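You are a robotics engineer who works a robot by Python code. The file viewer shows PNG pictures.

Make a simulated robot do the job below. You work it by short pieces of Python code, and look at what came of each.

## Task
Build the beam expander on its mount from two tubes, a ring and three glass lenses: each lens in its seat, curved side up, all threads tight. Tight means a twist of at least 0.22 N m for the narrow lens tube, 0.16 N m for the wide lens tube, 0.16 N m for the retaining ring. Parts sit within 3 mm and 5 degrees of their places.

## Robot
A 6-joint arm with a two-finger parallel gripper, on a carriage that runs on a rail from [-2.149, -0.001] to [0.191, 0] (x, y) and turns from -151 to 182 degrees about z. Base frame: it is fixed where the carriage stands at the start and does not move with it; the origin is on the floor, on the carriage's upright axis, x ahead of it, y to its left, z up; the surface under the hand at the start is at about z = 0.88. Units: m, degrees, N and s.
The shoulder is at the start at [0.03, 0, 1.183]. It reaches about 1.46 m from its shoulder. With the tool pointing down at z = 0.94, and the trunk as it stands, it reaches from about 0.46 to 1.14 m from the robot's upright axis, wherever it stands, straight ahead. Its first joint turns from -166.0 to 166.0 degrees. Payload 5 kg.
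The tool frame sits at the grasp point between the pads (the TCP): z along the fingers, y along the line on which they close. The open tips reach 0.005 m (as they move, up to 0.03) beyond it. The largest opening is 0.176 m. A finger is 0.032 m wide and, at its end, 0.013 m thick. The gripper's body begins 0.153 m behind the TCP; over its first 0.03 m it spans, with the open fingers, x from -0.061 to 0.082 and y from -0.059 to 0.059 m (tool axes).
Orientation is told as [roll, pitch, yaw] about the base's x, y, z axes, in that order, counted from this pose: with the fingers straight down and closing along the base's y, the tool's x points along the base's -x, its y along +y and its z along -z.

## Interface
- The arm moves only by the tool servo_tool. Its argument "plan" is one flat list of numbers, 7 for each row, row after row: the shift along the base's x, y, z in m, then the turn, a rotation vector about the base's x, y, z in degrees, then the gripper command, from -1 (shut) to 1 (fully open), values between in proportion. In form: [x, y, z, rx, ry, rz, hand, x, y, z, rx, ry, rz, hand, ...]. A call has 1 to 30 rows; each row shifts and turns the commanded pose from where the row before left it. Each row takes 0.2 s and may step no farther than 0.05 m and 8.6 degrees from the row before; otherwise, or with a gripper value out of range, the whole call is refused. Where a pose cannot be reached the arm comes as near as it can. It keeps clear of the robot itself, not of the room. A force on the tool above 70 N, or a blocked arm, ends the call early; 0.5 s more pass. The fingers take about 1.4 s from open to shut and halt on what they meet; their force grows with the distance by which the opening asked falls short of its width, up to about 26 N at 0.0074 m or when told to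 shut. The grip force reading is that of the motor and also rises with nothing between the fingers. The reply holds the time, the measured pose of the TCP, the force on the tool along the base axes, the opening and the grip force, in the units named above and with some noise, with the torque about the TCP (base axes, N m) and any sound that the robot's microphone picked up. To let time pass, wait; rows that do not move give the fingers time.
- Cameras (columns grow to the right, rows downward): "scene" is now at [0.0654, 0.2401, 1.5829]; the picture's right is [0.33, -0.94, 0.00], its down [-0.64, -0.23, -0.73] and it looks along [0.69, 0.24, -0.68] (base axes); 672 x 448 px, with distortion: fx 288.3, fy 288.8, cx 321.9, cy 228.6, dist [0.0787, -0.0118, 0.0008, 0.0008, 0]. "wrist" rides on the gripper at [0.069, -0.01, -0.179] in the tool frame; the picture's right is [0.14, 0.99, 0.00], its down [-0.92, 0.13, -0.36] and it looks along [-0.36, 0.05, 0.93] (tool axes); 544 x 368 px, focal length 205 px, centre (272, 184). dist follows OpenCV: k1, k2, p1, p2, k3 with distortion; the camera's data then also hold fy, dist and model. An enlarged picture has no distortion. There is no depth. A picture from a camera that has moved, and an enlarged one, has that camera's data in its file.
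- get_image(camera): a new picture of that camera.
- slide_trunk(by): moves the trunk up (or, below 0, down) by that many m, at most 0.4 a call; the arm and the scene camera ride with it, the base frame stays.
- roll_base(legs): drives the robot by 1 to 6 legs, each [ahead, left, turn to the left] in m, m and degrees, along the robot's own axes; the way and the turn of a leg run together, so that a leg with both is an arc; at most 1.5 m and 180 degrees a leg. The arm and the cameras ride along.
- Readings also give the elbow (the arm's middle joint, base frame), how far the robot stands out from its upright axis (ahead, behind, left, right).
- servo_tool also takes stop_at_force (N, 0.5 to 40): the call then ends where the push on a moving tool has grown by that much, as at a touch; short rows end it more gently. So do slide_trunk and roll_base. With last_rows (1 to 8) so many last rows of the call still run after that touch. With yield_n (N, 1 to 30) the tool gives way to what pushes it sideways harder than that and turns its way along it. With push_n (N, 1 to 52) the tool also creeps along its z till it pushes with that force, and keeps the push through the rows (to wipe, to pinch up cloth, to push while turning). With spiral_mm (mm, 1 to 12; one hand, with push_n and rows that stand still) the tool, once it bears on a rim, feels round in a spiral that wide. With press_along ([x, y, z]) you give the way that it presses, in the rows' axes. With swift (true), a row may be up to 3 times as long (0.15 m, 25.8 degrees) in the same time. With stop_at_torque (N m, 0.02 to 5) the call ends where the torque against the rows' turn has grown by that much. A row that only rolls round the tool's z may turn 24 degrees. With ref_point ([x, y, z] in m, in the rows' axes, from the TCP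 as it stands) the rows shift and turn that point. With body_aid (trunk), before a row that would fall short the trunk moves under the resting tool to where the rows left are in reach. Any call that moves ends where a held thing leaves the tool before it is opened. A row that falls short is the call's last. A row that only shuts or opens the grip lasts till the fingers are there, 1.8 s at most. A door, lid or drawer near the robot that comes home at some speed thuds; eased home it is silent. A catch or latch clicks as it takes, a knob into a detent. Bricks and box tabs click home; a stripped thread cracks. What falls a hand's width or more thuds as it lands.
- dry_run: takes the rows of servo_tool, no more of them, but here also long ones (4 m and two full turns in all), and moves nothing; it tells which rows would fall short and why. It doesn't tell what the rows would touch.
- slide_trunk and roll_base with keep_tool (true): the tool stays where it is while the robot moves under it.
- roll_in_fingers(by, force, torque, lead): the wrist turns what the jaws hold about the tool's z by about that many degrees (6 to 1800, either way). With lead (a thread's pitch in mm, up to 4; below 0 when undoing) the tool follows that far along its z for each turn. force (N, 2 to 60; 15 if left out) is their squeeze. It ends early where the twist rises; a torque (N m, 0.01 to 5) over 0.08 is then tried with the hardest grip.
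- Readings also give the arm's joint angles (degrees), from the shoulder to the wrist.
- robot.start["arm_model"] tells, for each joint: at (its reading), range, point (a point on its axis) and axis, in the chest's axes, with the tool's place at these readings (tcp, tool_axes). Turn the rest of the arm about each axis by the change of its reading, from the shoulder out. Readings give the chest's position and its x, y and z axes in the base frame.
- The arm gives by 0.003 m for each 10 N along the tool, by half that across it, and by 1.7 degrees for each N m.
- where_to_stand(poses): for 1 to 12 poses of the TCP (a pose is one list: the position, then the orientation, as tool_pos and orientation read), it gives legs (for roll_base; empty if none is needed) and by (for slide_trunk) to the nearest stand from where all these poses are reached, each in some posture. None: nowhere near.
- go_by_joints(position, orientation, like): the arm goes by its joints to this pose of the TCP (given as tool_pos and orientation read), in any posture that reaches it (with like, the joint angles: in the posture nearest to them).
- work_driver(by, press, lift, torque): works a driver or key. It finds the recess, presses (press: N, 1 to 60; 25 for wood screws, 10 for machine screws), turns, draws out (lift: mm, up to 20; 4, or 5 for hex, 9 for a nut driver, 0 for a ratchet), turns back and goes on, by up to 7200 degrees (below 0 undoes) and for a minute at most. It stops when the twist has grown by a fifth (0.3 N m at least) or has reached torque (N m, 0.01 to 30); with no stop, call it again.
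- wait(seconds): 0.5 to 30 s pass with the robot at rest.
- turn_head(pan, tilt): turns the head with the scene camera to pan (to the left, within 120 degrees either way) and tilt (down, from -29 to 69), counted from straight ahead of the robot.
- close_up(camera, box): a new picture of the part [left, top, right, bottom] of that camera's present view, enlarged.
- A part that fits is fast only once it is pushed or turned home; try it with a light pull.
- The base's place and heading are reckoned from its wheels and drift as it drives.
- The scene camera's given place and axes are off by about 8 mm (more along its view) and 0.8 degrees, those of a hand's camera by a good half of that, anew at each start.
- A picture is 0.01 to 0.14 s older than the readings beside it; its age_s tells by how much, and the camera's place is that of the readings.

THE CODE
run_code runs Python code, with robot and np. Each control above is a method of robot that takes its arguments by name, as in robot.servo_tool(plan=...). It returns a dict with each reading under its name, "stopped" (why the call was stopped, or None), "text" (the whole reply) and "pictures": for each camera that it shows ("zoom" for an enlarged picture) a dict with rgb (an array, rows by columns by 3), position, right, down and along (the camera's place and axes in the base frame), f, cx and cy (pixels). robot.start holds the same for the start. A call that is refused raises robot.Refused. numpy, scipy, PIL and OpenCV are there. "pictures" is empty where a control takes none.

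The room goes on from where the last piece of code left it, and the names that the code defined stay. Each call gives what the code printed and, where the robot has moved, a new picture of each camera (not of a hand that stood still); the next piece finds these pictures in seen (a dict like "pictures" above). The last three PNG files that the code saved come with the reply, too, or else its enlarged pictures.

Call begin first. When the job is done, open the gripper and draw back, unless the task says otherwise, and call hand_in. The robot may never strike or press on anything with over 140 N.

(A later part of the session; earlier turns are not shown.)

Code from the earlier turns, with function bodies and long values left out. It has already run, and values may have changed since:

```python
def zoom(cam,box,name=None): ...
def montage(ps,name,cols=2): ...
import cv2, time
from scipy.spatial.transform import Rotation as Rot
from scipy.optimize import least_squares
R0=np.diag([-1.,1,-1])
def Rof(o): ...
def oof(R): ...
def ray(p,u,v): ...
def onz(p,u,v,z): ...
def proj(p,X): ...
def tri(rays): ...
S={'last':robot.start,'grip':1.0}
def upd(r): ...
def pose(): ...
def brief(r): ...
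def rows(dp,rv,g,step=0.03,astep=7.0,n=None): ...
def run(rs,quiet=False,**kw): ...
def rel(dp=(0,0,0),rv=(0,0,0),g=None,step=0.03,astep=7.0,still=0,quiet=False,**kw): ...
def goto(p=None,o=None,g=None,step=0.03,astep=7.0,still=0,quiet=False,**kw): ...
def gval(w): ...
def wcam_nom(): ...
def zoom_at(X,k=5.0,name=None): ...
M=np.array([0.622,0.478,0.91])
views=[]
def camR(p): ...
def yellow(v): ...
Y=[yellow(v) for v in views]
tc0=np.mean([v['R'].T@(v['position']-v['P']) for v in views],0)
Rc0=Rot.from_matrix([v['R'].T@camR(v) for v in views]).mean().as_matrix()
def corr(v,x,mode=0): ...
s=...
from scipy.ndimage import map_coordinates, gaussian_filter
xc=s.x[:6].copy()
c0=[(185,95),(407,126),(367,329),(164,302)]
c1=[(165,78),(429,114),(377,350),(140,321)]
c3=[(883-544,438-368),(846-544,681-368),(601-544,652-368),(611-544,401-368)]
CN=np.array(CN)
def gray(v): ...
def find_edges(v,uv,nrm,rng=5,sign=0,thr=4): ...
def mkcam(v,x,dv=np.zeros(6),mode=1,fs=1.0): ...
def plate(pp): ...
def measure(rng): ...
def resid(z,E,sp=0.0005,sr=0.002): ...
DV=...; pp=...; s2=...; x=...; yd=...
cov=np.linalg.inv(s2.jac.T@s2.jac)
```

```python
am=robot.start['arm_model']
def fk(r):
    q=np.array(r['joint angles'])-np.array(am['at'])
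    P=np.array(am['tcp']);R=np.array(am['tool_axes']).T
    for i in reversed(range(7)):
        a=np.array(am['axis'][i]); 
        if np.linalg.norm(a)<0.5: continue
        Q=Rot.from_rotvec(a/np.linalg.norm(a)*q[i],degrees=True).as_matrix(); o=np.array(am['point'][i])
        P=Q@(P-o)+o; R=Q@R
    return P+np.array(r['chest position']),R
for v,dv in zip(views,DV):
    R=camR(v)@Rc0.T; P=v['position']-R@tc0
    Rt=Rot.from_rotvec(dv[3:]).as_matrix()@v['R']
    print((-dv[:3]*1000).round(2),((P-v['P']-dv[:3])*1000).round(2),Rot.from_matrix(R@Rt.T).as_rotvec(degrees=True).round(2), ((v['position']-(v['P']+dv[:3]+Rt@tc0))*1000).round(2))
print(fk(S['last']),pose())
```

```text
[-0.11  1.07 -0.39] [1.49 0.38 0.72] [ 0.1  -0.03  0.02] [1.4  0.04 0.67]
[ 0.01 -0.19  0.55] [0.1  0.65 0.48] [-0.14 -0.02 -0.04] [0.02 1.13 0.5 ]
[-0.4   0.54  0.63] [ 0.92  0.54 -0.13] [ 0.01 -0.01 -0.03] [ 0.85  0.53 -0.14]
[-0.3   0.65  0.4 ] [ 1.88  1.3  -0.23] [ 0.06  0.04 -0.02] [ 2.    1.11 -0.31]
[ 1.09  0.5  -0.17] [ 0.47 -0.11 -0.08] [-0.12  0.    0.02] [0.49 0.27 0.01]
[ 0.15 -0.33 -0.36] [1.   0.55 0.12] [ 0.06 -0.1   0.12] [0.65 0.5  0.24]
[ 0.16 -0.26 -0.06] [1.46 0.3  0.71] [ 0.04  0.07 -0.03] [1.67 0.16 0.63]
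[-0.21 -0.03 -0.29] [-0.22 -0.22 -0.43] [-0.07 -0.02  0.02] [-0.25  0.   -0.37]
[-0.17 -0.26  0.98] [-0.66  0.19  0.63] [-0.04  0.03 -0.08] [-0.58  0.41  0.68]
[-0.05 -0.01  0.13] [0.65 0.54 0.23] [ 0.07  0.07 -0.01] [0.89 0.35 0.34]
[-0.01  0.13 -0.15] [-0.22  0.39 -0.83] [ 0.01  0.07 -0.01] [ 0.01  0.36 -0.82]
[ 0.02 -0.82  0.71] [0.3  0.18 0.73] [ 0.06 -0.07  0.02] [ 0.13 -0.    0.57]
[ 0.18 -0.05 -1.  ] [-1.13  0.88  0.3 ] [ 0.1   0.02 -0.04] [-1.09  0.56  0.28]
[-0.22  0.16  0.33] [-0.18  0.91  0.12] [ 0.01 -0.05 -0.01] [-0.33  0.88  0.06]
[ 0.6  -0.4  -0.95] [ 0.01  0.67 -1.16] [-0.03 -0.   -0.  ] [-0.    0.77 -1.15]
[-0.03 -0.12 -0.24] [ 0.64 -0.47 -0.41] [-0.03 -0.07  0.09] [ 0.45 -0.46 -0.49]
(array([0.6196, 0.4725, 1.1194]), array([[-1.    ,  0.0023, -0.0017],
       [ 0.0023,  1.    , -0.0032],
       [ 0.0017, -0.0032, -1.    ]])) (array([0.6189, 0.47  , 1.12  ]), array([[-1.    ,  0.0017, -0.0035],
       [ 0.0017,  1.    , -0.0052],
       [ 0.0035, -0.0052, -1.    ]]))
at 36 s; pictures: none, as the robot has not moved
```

```python
XC=x.copy(); PP=pp.copy(); YD=yd.copy()
C={'p':views[-1]['P']+DV[-1,:3],'R':Rot.from_rotvec(DV[-1,3:]).as_matrix()@views[-1]['R']}
LOG=[]
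def resync():
    P,R=pose(); C['p']=P.copy(); C['R']=R.copy()
def run(rs,quiet=False,**kw):
    r=None
    for i in range(0,len(rs),30):
        ch=rs[i:i+30]
        r=upd(robot.servo_tool(plan=[float(x) for row in ch for x in row],**kw))
        S['grip']=ch[-1][6]
        for row in ch:
            C['p']=C['p']+np.array(row[:3]); C['R']=Rot.from_rotvec(row[3:6],degrees=True).as_matrix()@C['R']
        if r['stopped'] or any(k in kw for k in('push_n','yield_n','ref_point')):
            resync()
        P,R=pose(); LOG.append((C['p'].copy(),P,Rot.from_matrix(R@C['R'].T).as_rotvec(degrees=True)))
        if r['stopped']: break
    if not quiet or r['stopped']: brief(r); print('   meas-cmd mm',((LOG[-1][1]-LOG[-1][0])*1000).round(1),'deg',LOG[-1][2].round(2))
    return r
def goto(p=None,o=None,g=None,step=0.03,astep=7.0,still=0,quiet=False,**kw):
    P,R=C['p'],C['R']
    dp=np.zeros(3) if p is None else np.array(p,float)-P
    if o is None: rv=np.zeros(3)
    else:
        Rt=Rof(o) if np.ndim(o)==1 else o
        rv=Rot.from_matrix(Rt@R.T).as_rotvec(degrees=True)
    return rel(dp,rv,g,step,astep,still,quiet,**kw)
def cam_of(P,R):
    Cc=R@Rc0; o=P+R@tc0+Cc@XC[:3]; C2=Cc@Rot.from_rotvec(XC[3:6]).as_matrix()
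    return dict(position=o,right=C2[:,0],down=C2[:,1],along=C2[:,2],f=205.1,cx=272.,cy=184.)
def look(X,k=6.0,name=None):
    P,R=pose(); c=cam_of(P,R); u,v=proj(c,np.array(X))[0]
    w=544/k;h=368/k
    l=float(np.clip(u-w/2,0,544-w)); t=float(np.clip(v-h/2,0,368-h))
    p=zoom('wrist',[l,t,l+w,t+h],name)
    R2=camR(p)@Rc0.T; Rm=Rot.from_matrix([R,R2]).mean().as_matrix(); P2=p['position']-Rm@tc0
    Pm=(P+P2)/2
    q=cam_of(Pm,Rm); q.update(rgb=p['rgb'],f=p['f'],cx=p['cx'],cy=p['cy'],P=Pm,R=Rm,Pc=C['p'].copy(),Rcmd=C['R'].copy())
    return q
c=cam_of(*pose())
G={'wide':onz(c,205,102,0.93),'small':onz(c,259,104,0.885),'mid':onz(c,189,205,0.885),'big':onz(c,275,250,0.885),'ring':onz(c,322,195,0.895),'narrow':onz(c,363,160,0.93)}
print(G)
V={k:[] for k in G}
for k in ['small','mid','big']:
    goto([G[k][0]-0.01,G[k][1],0.98],[0,0,0],still=3)
    V[k].append(look(G[k]))
montage([V[k][-1] for k in ['small','mid','big']],'a.png')
```

```text
{'wide': array([0.5632, 0.3532, 0.93  ]), 'small': array([0.5549, 0.441 , 0.885 ]), 'mid': array([0.7888, 0.306 , 0.885 ]), 'big': array([0.8878, 0.5173, 0.885 ]), 'ring': array([0.7203, 0.5974, 0.895 ]), 'narrow': array([0.6257, 0.646 , 0.93  ])}
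t 37.9 pos [0.5443, 0.4406, 0.9813] ori [0.2, 0.2, 0.0] F [-0.4, 1.3, -1.0] T [-0.03, -0.01, 0.01] gap 0.176 gf 0.0 stop None
   | mean force: [-0.03, -0.11, -1.32]
   | joints allow a turn about the tool's z of: [130.0, -210.0]
   meas-cmd mm [-0.6 -0.4  1.3] deg [ 0.2  0.2 -0. ]
t 40.6 pos [0.7794, 0.3066, 0.9786] ori [0.1, 0.2, 0.0] F [0.4, 1.2, -0.8] T [-0.01, 0.01, -0.01] gap 0.176 gf 0.1 stop None
   | mean force: [0.88, -0.3, 0.13]
   | joints allow a turn about the tool's z of: [150.0, -190.0]
   meas-cmd mm [ 0.6  0.6 -1.4] deg [ 0.1  0.2 -0. ]
t 43.0 pos [0.8762, 0.5165, 0.9808] ori [0.1, 0.2, 0.0] F [0.5, -0.2, -0.5] T [0.02, 0.01, 0.01] gap 0.176 gf 0.0 stop None
   | mean force: [0.51, 0.64, 0.18]
   | joints allow a turn about the tool's z of: [140.0, -200.0]
   meas-cmd mm [-1.6 -0.8  0.8] deg [ 0.1  0.2 -0. ]
at 43 s; pictures: scene, wrist, a.png
```

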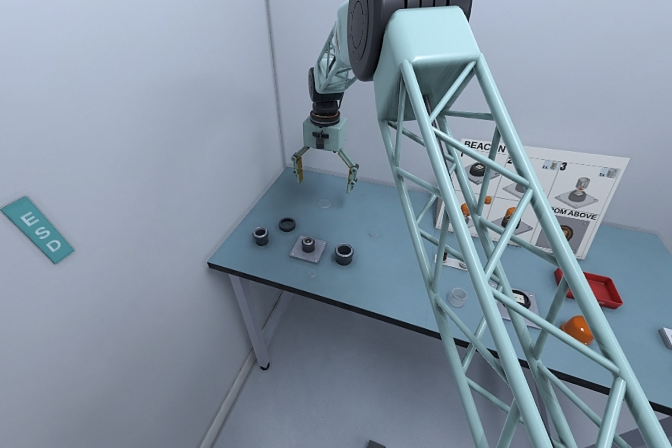

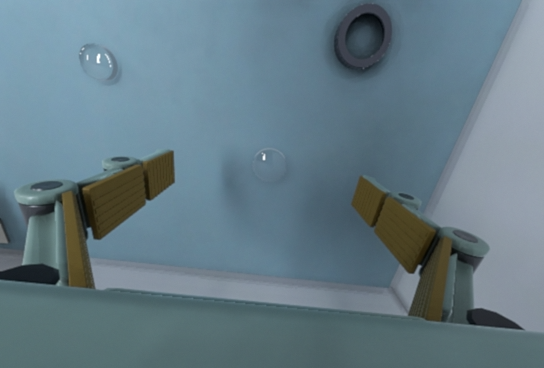

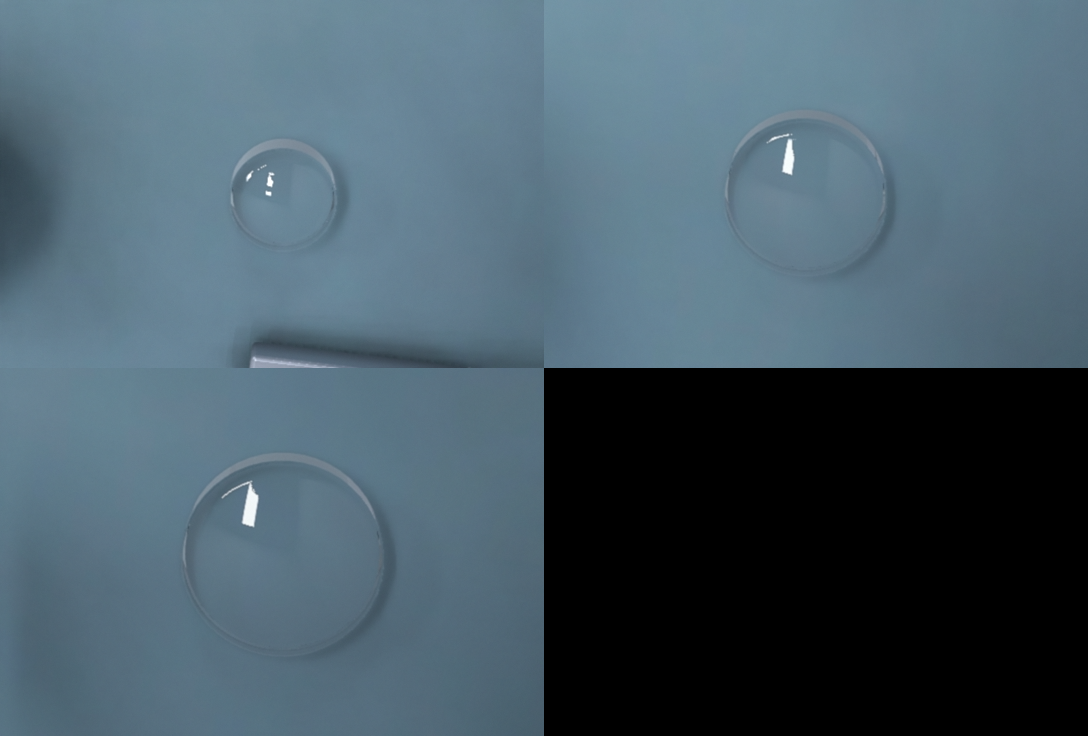

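```python
z1=zoom('scene',[250,200,400,300],'a.png')
goto([0.85,0.50,1.05],[0,0,0],quiet=True)
goto([0.65,0.42,1.05],[0,0,0],still=3)
```

```text
t 46.5 pos [0.6506, 0.4181, 1.0501] ori [0.1, 0.1, -0.1] F [-0.6, 0.1, 0.1] T [0.0, -0.01, -0.02] gap 0.176 gf 0.1 stop None
   | mean force: [-0.66, -0.11, 0.14]
   | joints allow a turn about the tool's z of: [130.0, -200.0]
   meas-cmd mm [ 0.6 -1.9  0.1] deg [ 0.1  0.1 -0.1]
at 47 s; pictures: scene, wrist, a.png
```

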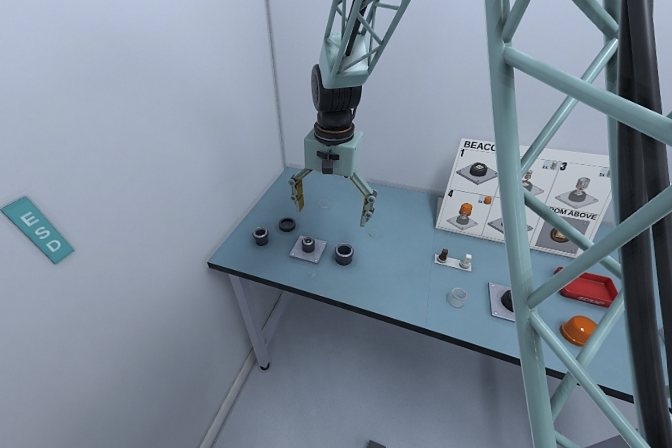

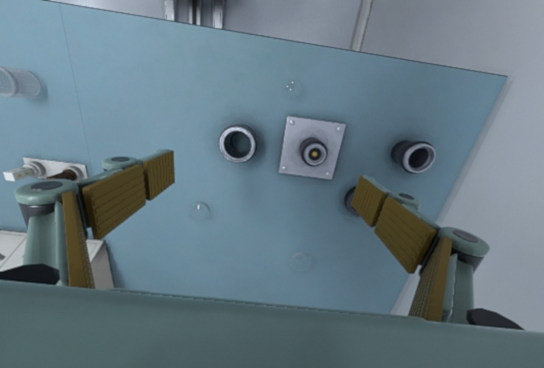

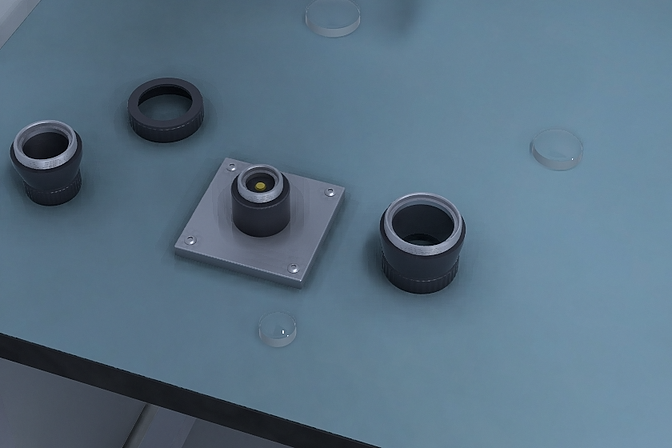

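```python
c=cam_of(*pose()); G['wide']=onz(c,237,144,0.935); G['mount']=np.array([0.6455,0.490,0.915]); V['mount']=[]
print(G['wide'])
for k in ['wide','mount','narrow','ring']:
    goto([G[k][0]+0.065,G[k][1]+0.008,1.0],[0,0,0],still=3,quiet=True)
    V[k].append(look(G[k]))
montage([V[k][-1] for k in ['wide','mount','narrow','ring']],'a.png')
print(S['last']['stands out'])
```

```text
[0.6432 0.3714 0.935 ]
[0.856, 2.379, 0.724, 0.247]
at 53 s; pictures: scene, wrist, a.png
```

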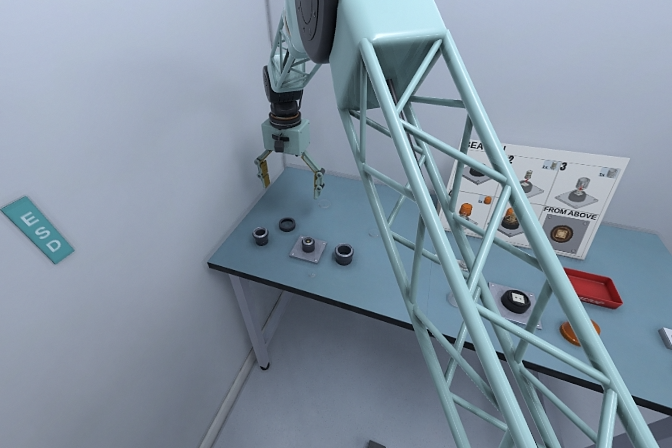

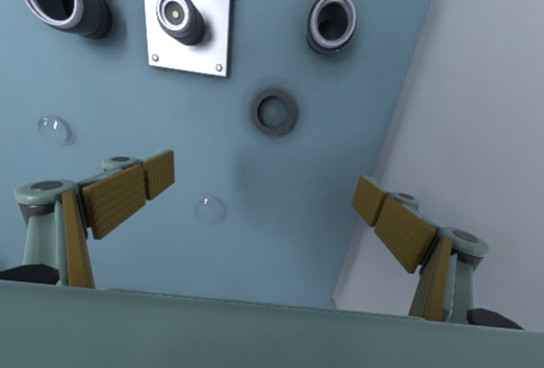

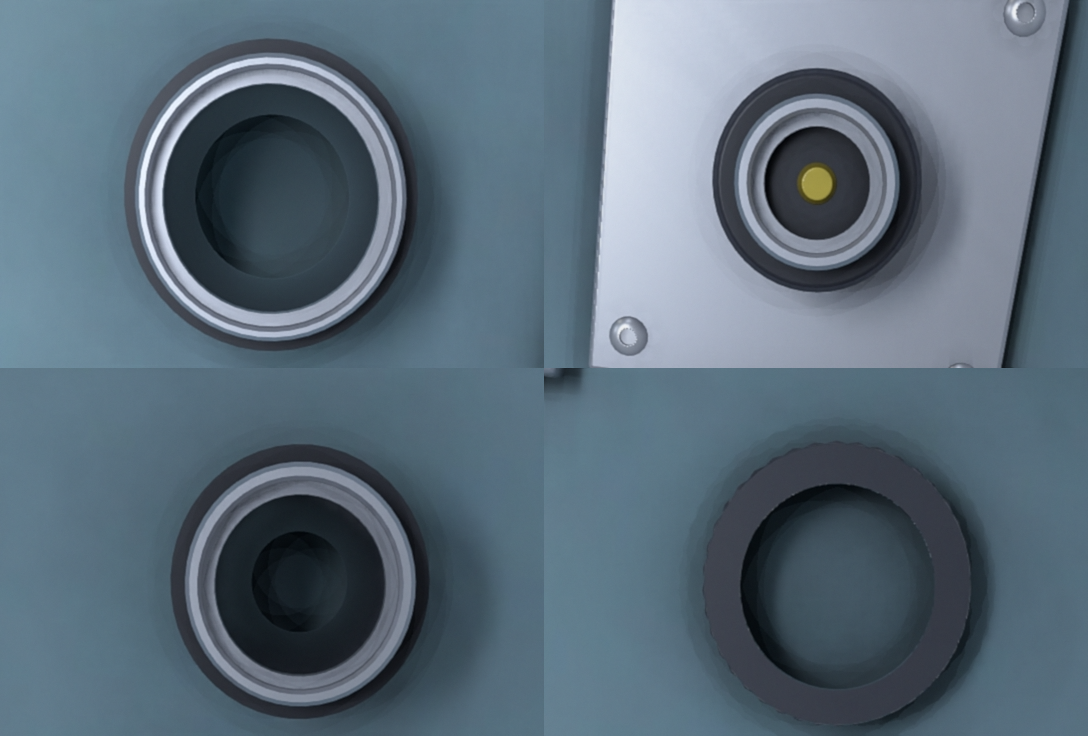

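```python
def Rlean(az,lean):
    # camera looks toward azimuth az, tool leaned that way by lean
    return Rot.from_euler('z',az,degrees=True).as_matrix()@Rot.from_euler('y',-lean,degrees=True).as_matrix()@R0
goto([0.70,0.35,1.06],[0,0,70],quiet=True)
Rt=Rlean(90,55)
rv=Rot.from_matrix(Rt@C['R'].T).as_rotvec(degrees=True)
d=robot.dry_run(plan=[float(a) for row in rows(np.array([0.74,0.30,1.0])-C['p'],rv,1,astep=5) for a in row]); print(d['text'])
```

```text
every row is in reach
at 55 s; pictures: scene, wrist
```

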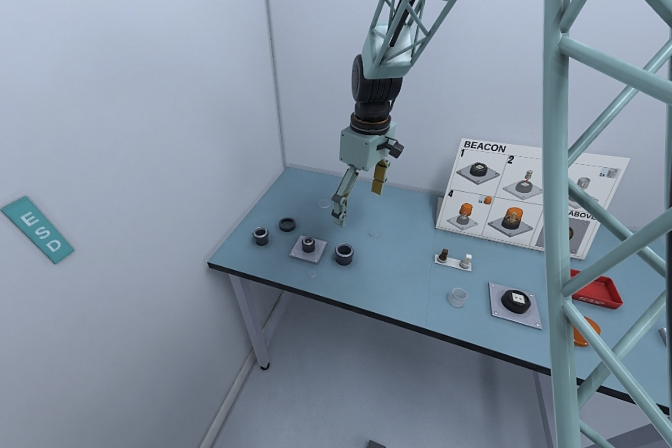

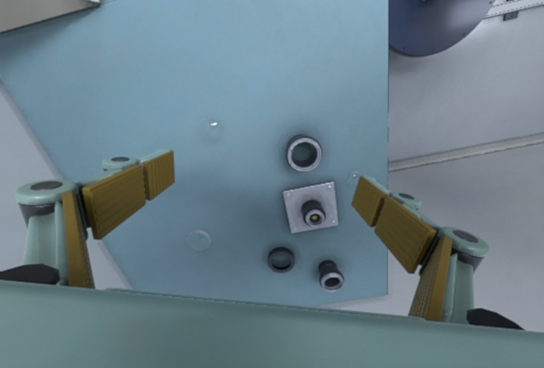

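```python
goto([0.73,0.33,0.99],Rlean(90,55),astep=5,still=3)
L=[]
for k in ['wide','mount','narrow','ring','small','mid','big']:
    X=G[k].copy()
    if k in('wide','narrow'): X[2]=0.908
    V[k].append(look(X)); L.append(V[k][-1])
montage(L[:4],'a.png'); montage(L[4:],'b.png')
```

```text
t 58.3 pos [0.731, 0.3305, 0.9898] ori [0.4, -55.1, 89.8] F [-0.2, 0.1, 0.0] T [0.02, 0.04, -0.02] gap 0.176 gf 0.1 stop None
   | mean force: [-0.05, 0.0, 0.16]
   | joints allow a turn about the tool's z of: [320.0, -10.0]
   meas-cmd mm [ 1.   0.5 -0.2] deg [0.1  0.23 0.13]
at 58 s; pictures: scene, wrist, a.png, b.png
```

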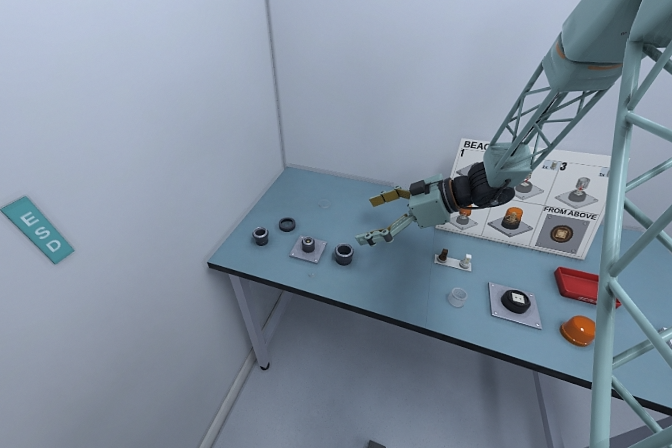

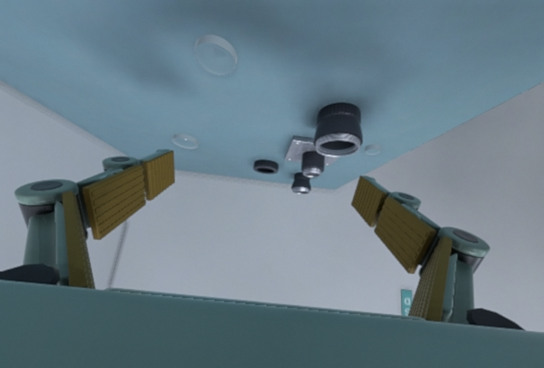

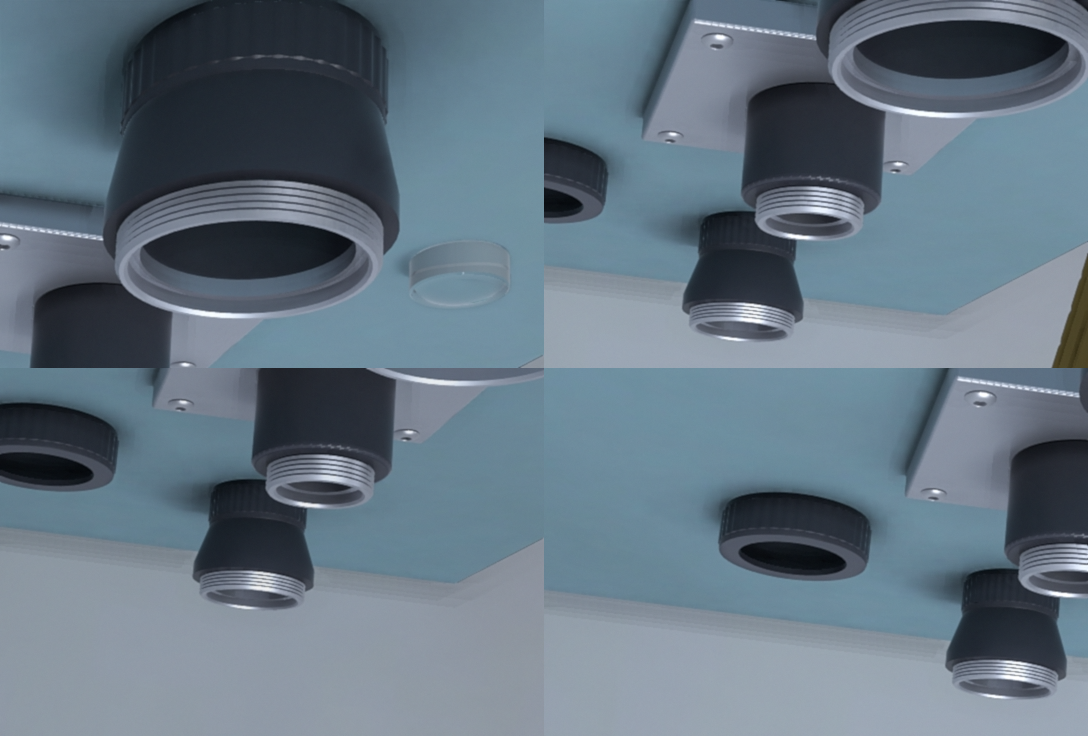

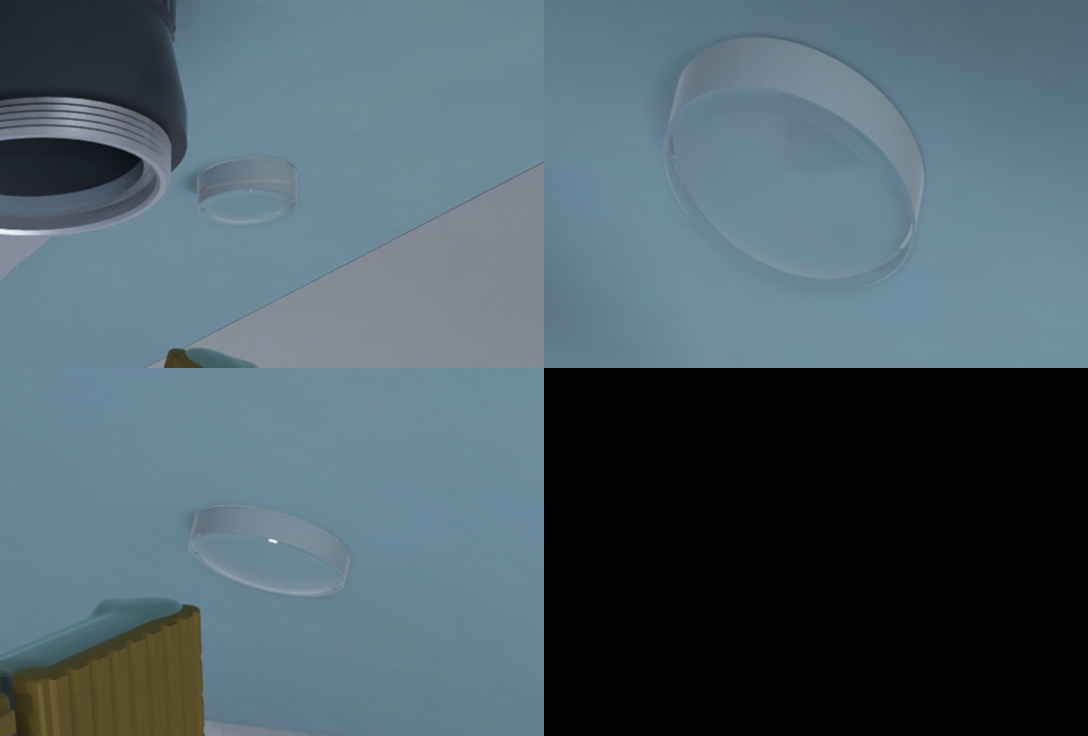

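```python
def flip(p): return np.ascontiguousarray(p['rgb'][::-1,::-1])
L=[]
goto([0.74,0.26,0.99],Rlean(80,64),astep=5,still=3); V['mid'].append(look(G['mid'])); L.append(flip(V['mid'][-1]))
goto([0.84,0.47,0.99],Rlean(80,64),astep=5,still=3); V['big'].append(look(G['big'])); L.append(flip(V['big'][-1]))
goto([0.70,0.55,1.0],Rlean(90,60),astep=5,still=3); V['ring'].append(look(G['ring'])); L.append(flip(V['ring'][-1]))
V['narrow'].append(look(np.r_[G['narrow'][:2],0.908])); L.append(flip(V['narrow'][-1]))
montage(L,'a.png')
```

```text
t 59.6 pos [0.74, 0.2596, 0.9893] ori [0.1, -64.2, 79.8] F [0.0, 0.4, 0.5] T [-0.02, -0.01, -0.03] gap 0.176 gf 0.1 stop None
   | mean force: [-0.52, -0.36, 0.23]
   | joints allow a turn about the tool's z of: [330.0, 0.0]
   meas-cmd mm [ 0.  -0.4 -0.7] deg [ 0.2   0.01 -0.11]
t 62.0 pos [0.8395, 0.4708, 0.991] ori [0.2, -64.1, 79.8] F [-0.4, 0.9, -0.4] T [0.0, -0.01, 0.01] gap 0.176 gf 0.1 stop None
   | mean force: [0.97, 0.34, -0.01]
   | joints allow a turn about the tool's z of: [320.0, -20.0]
   meas-cmd mm [-0.5  0.8  1. ] deg [ 0.11  0.07 -0.02]
t 63.8 pos [0.7001, 0.5502, 1.0007] ori [0.0, -60.2, 90.1] F [-0.7, -0.5, 0.1] T [-0.03, 0.0, -0.02] gap 0.176 gf 0.1 stop None
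   | mean force: [-0.67, 0.54, -0.32]
   | joints allow a turn about the tool's z of: [320.0, -10.0]
   meas-cmd mm [0.1 0.2 0.7] deg [0.2 0.  0.1]
at 64 s; pictures: scene, wrist, a.png
```

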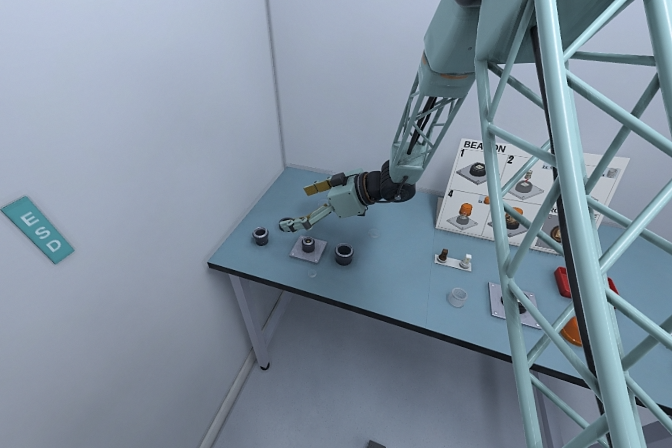

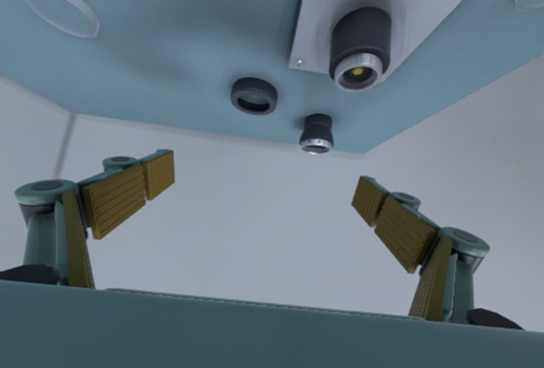

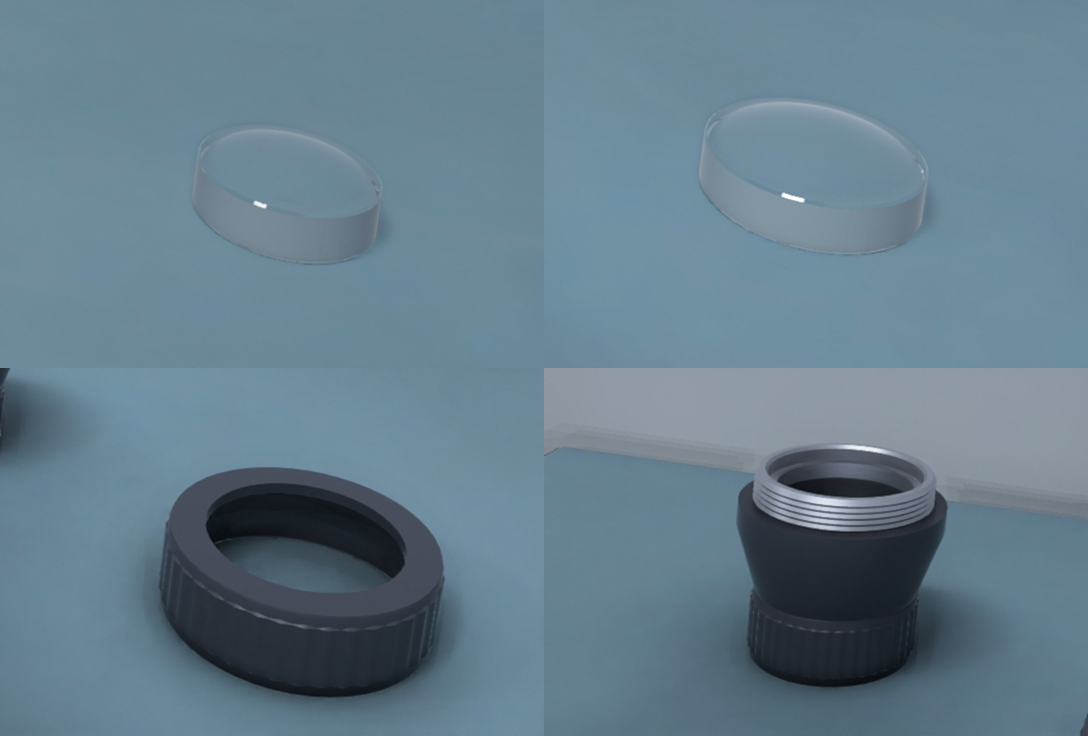

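```python
L=[]
goto([0.56,0.40,1.0],Rlean(90,60),astep=5,still=3); V['small'].append(look(G['small'])); L.append(flip(V['small'][-1]))
V['mount'].append(look(G['mount'])); L.append(flip(V['mount'][-1]))
goto([0.60,0.28,1.0],Rlean(90,60),astep=5,still=3); V['wide'].append(look(np.r_[G['wide'][:2],0.908],5)); L.append(flip(V['wide'][-1]))
V['small'].append(look(G['small'])); L.append(flip(V['small'][-1]))
montage(L,'a.png')
goto([0.62,0.38,1.04],[0,0,50],astep=5,still=1)
```

```text
t 65.7 pos [0.5754, 0.4136, 1.0014] ori [1.0, -60.0, 89.3] F [0.1, -0.4, -0.5] T [-0.02, 0.02, -0.02] gap 0.176 gf 0.0 stop None
   | out of reach, approached as far as the arm can: row 7 (row 7: joint 6 at its end (1 is at the shoulder); short by 0.021 m and 1.0 degrees)
   | joints allow a turn about the tool's z of: [340.0, 0.0]
   meas-cmd mm [15.4 13.6  1.4] deg [0.   0.5  0.17]
t 67.3 pos [0.6145, 0.2953, 0.9995] ori [1.3, -59.9, 89.3] F [-0.2, 0.3, 0.7] T [-0.03, 0.01, 0.01] gap 0.176 gf 0.0 stop None
   | mean force: [-0.24, -0.64, -0.13]
   | joints allow a turn about the tool's z of: [340.0, 0.0]
   meas-cmd mm [14.5 15.3 -0.5] deg [-0.1   0.65  0.43]
t 71.0 pos [0.6343, 0.3952, 1.0426] ori [0.9, 0.4, 49.8] F [-0.5, -0.5, 0.6] T [-0.04, 0.01, 0.01] gap 0.176 gf 0.1 stop None
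   | joints allow a turn about the tool's z of: [190.0, -150.0]
   meas-cmd mm [14.3 15.2  2.6] deg [ 0.27  0.95 -0.2 ]
at 71 s; pictures: scene, wrist, a.png
```

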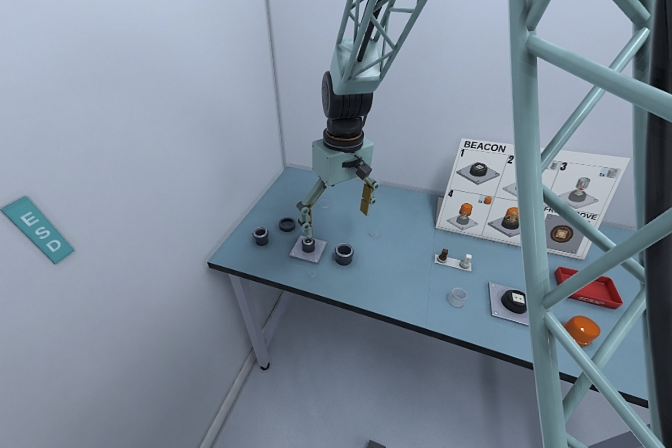

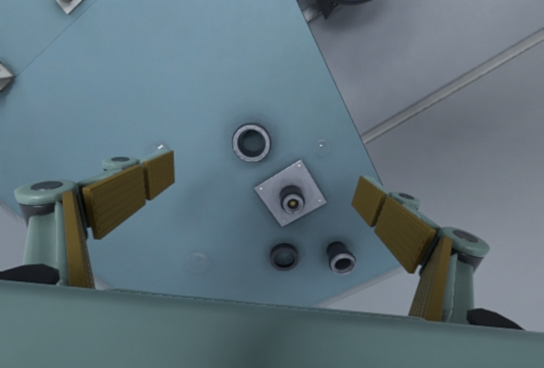

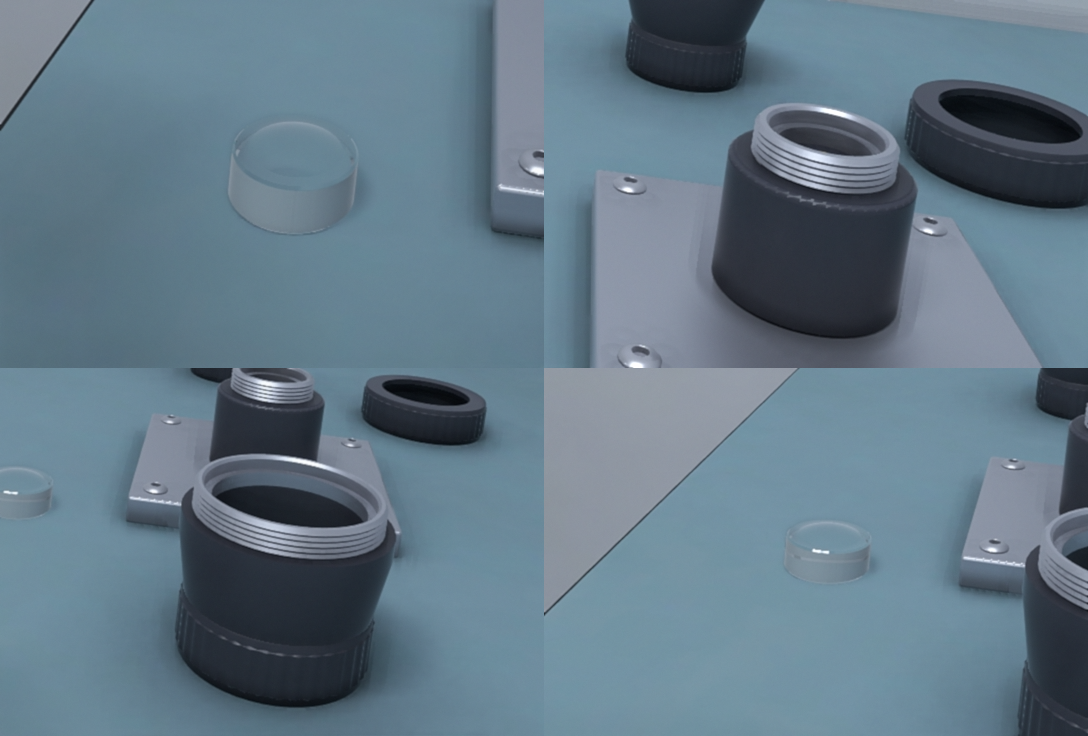

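```python
r=upd(robot.wait(seconds=0.5)); resync()
_run=run
def run(rs,quiet=False,**kw):
    r=_run(rs,quiet,**kw)
    if 'out of reach' in r['text']:
        print('SHORT!'); brief(r); resync()
    return r
a=robot.start['pictures']['scene']['rgb']; b=robot.get_image(camera='scene')['pictures']['scene']['rgb']
f=lambda im: cv2.resize(im[230:380,420:660],None,fx=2.8,fy=2.8,interpolation=cv2.INTER_CUBIC)
z=zoom('scene',[470,250,650,370])
montage([f(a),f(b),z],'a.png')
```

```text
at 71 s; pictures: scene, wrist, a.png
```

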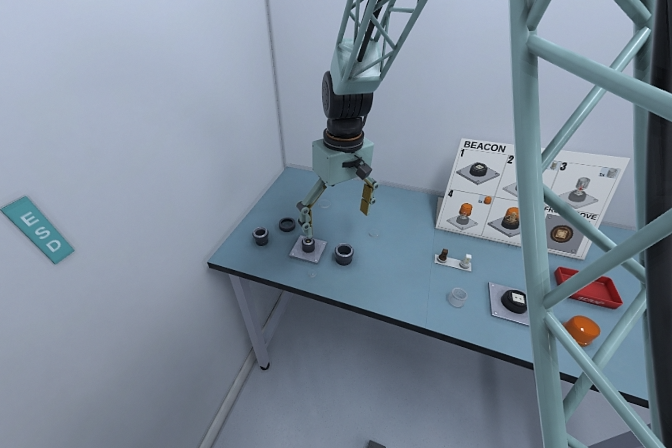

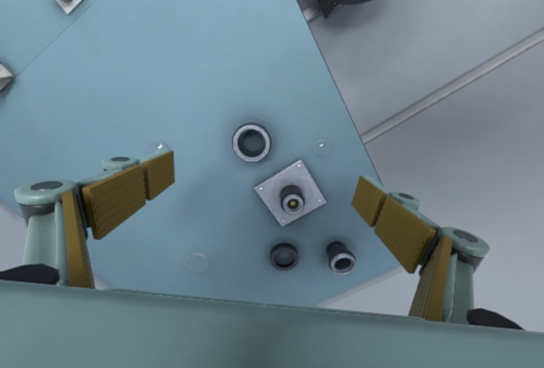

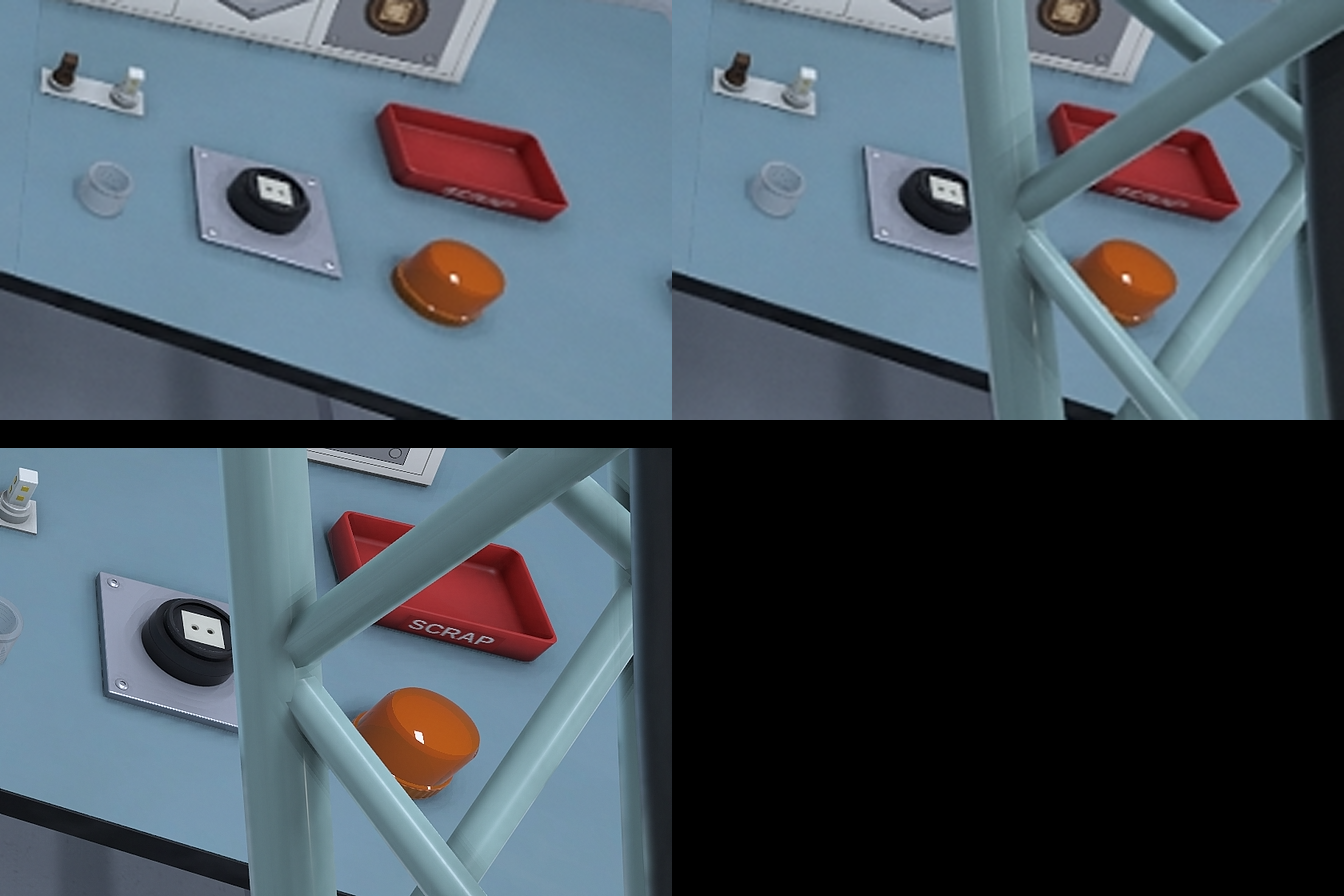

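```python
def circ(c,n=72,a0=0,a1=360,az=0):
    a=np.radians(az+np.linspace(a0,a1,n,endpoint=False))
    return np.c_[c[0]+c[3]*np.cos(a),c[1]+c[3]*np.sin(a),np.full(n,c[2])],np.c_[np.cos(a),np.sin(a),np.zeros(n)]
def azof(v,c): d=v['position']-np.array(c[:3]); return np.degrees(np.arctan2(d[1],d[0]))
def edge_pts(v,c,arc=(0,360),rng=5,sign=0,thr=4,n=72):
    X,N=circ(c,n,arc[0],arc[1],azof(v,c)); uv=proj(v,X)
    T=np.c_[-N[:,1],N[:,0],N[:,2]]; t=proj(v,X+T*1e-4)-uv; nr=np.c_[t[:,1],-t[:,0]]; nr/=np.linalg.norm(nr,axis=1)[:,None]
    o=proj(v,X+N*1e-4)-uv; nr*=np.sign((o*nr).sum(1))[:,None]
    m,ok=find_edges(v,uv,nr,rng,sign,thr); return m[ok]
def circ_res(v,c,m):
    o=v['position']; d=np.outer((m[:,0]-v['cx'])/v['f'],v['right'])+np.outer((m[:,1]-v['cy'])/v['f'],v['down'])+v['along']
    X=o+d*((c[2]-o[2])/d[:,2])[:,None]; N=X[:,:2]-c[:2]; rr=np.linalg.norm(N,axis=1); N=np.c_[N/rr[:,None],np.zeros(len(rr))]
    Xc=np.array(c[:3])+N*c[3]; uv=proj(v,Xc); t=proj(v,Xc+np.c_[-N[:,1],N[:,0],N[:,2]]*1e-4)-uv
    nr=np.c_[t[:,1],-t[:,0]]; nr/=np.linalg.norm(nr,axis=1)[:,None]
    return ((m-uv)*nr).sum(1)
def fit_circ(items,c,free=(0,1,2,3),rngs=(10,6,3,3),thr=4):
    c=np.array(c,float); free=list(free)
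    for rng in rngs:
        ms=[edge_pts(v,c,arc,rng,sg,thr) for v,arc,sg in items]
        def f(z):
            cc=c.copy(); cc[free]=z
            return np.concatenate([circ_res(v,cc,m) for (v,_,_),m in zip(items,ms)])
        s=least_squares(f,c[free],x_scale=1e-3,loss='cauchy',f_scale=1.0); c[free]=s.x
    return c,round(float(np.median(np.abs(s.fun))),2),len(s.fun)
def draw(v,cs,k=1,flipit=False):
    im=cv2.resize(v['rgb'],None,fx=k,fy=k,interpolation=cv2.INTER_CUBIC) if k!=1 else v['rgb'].copy()
    for j,c in enumerate(cs):
        for u in proj(v,circ(c,48)[0])*k:
            if np.all(np.abs(u)<5000): cv2.circle(im,(int(u[0]*16-8),int(u[1]*16-8)),14,[(255,0,0),(0,255,0),(255,255,0),(255,0,255),(0,255,255)][j%5],-1,cv2.LINE_AA,4)
    return np.ascontiguousarray(im[::-1,::-1]) if flipit else im
def rect_side(v,xy,z0=0.872,z1=0.945,w=0.04,s=8000):
    d=v['position'][:2]-np.array(xy[:2]); d/=np.linalg.norm(d); e=np.array([-d[1],d[0]])
    us=np.arange(-w,w,1/s); zs=np.arange(z1,z0,-1/s); U,Z=np.meshgrid(us,zs)
    X=np.c_[xy[0]+e[0]*U.ravel(),xy[1]+e[1]*U.ravel(),Z.ravel()]; uv=proj(v,X).reshape(*U.shape,2).astype(np.float32)-0.5
    im=cv2.remap(v['rgb'],uv[...,0],uv[...,1],cv2.INTER_CUBIC)
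    im=(255*(im/255.)**0.7).astype(np.uint8)
    for z in np.arange(np.ceil(z0*200)/200,z1,0.005):
        y=int((z1-z)*s); cv2.line(im,(0,y),(25,y),(255,255,0),1); cv2.putText(im,'%d'%round(z*1000),(27,y+4),0,0.4,(255,255,0),1)
        for u in np.arange(-w,w,0.005): cv2.circle(im,(int(round((u+w)*s)),y),1,(255,0,0),-1)
    return im
# first guesses of rims
top={'mount':(0.6455,0.4899,0.931,0.0155),'narrow':(0.6257,0.646,0.937,0.021),'wide':(0.6432,0.3714,0.937,0.025),'ring':(0.7203,0.5974,0.897,0.03)}
L=[]
for k in top:
    for v in (V[k][0],V[k][-1]): L.append(draw(v,[top[k]]))
montage(L,'a.png',2)
```

```text
at 71 s; pictures: a.png
```

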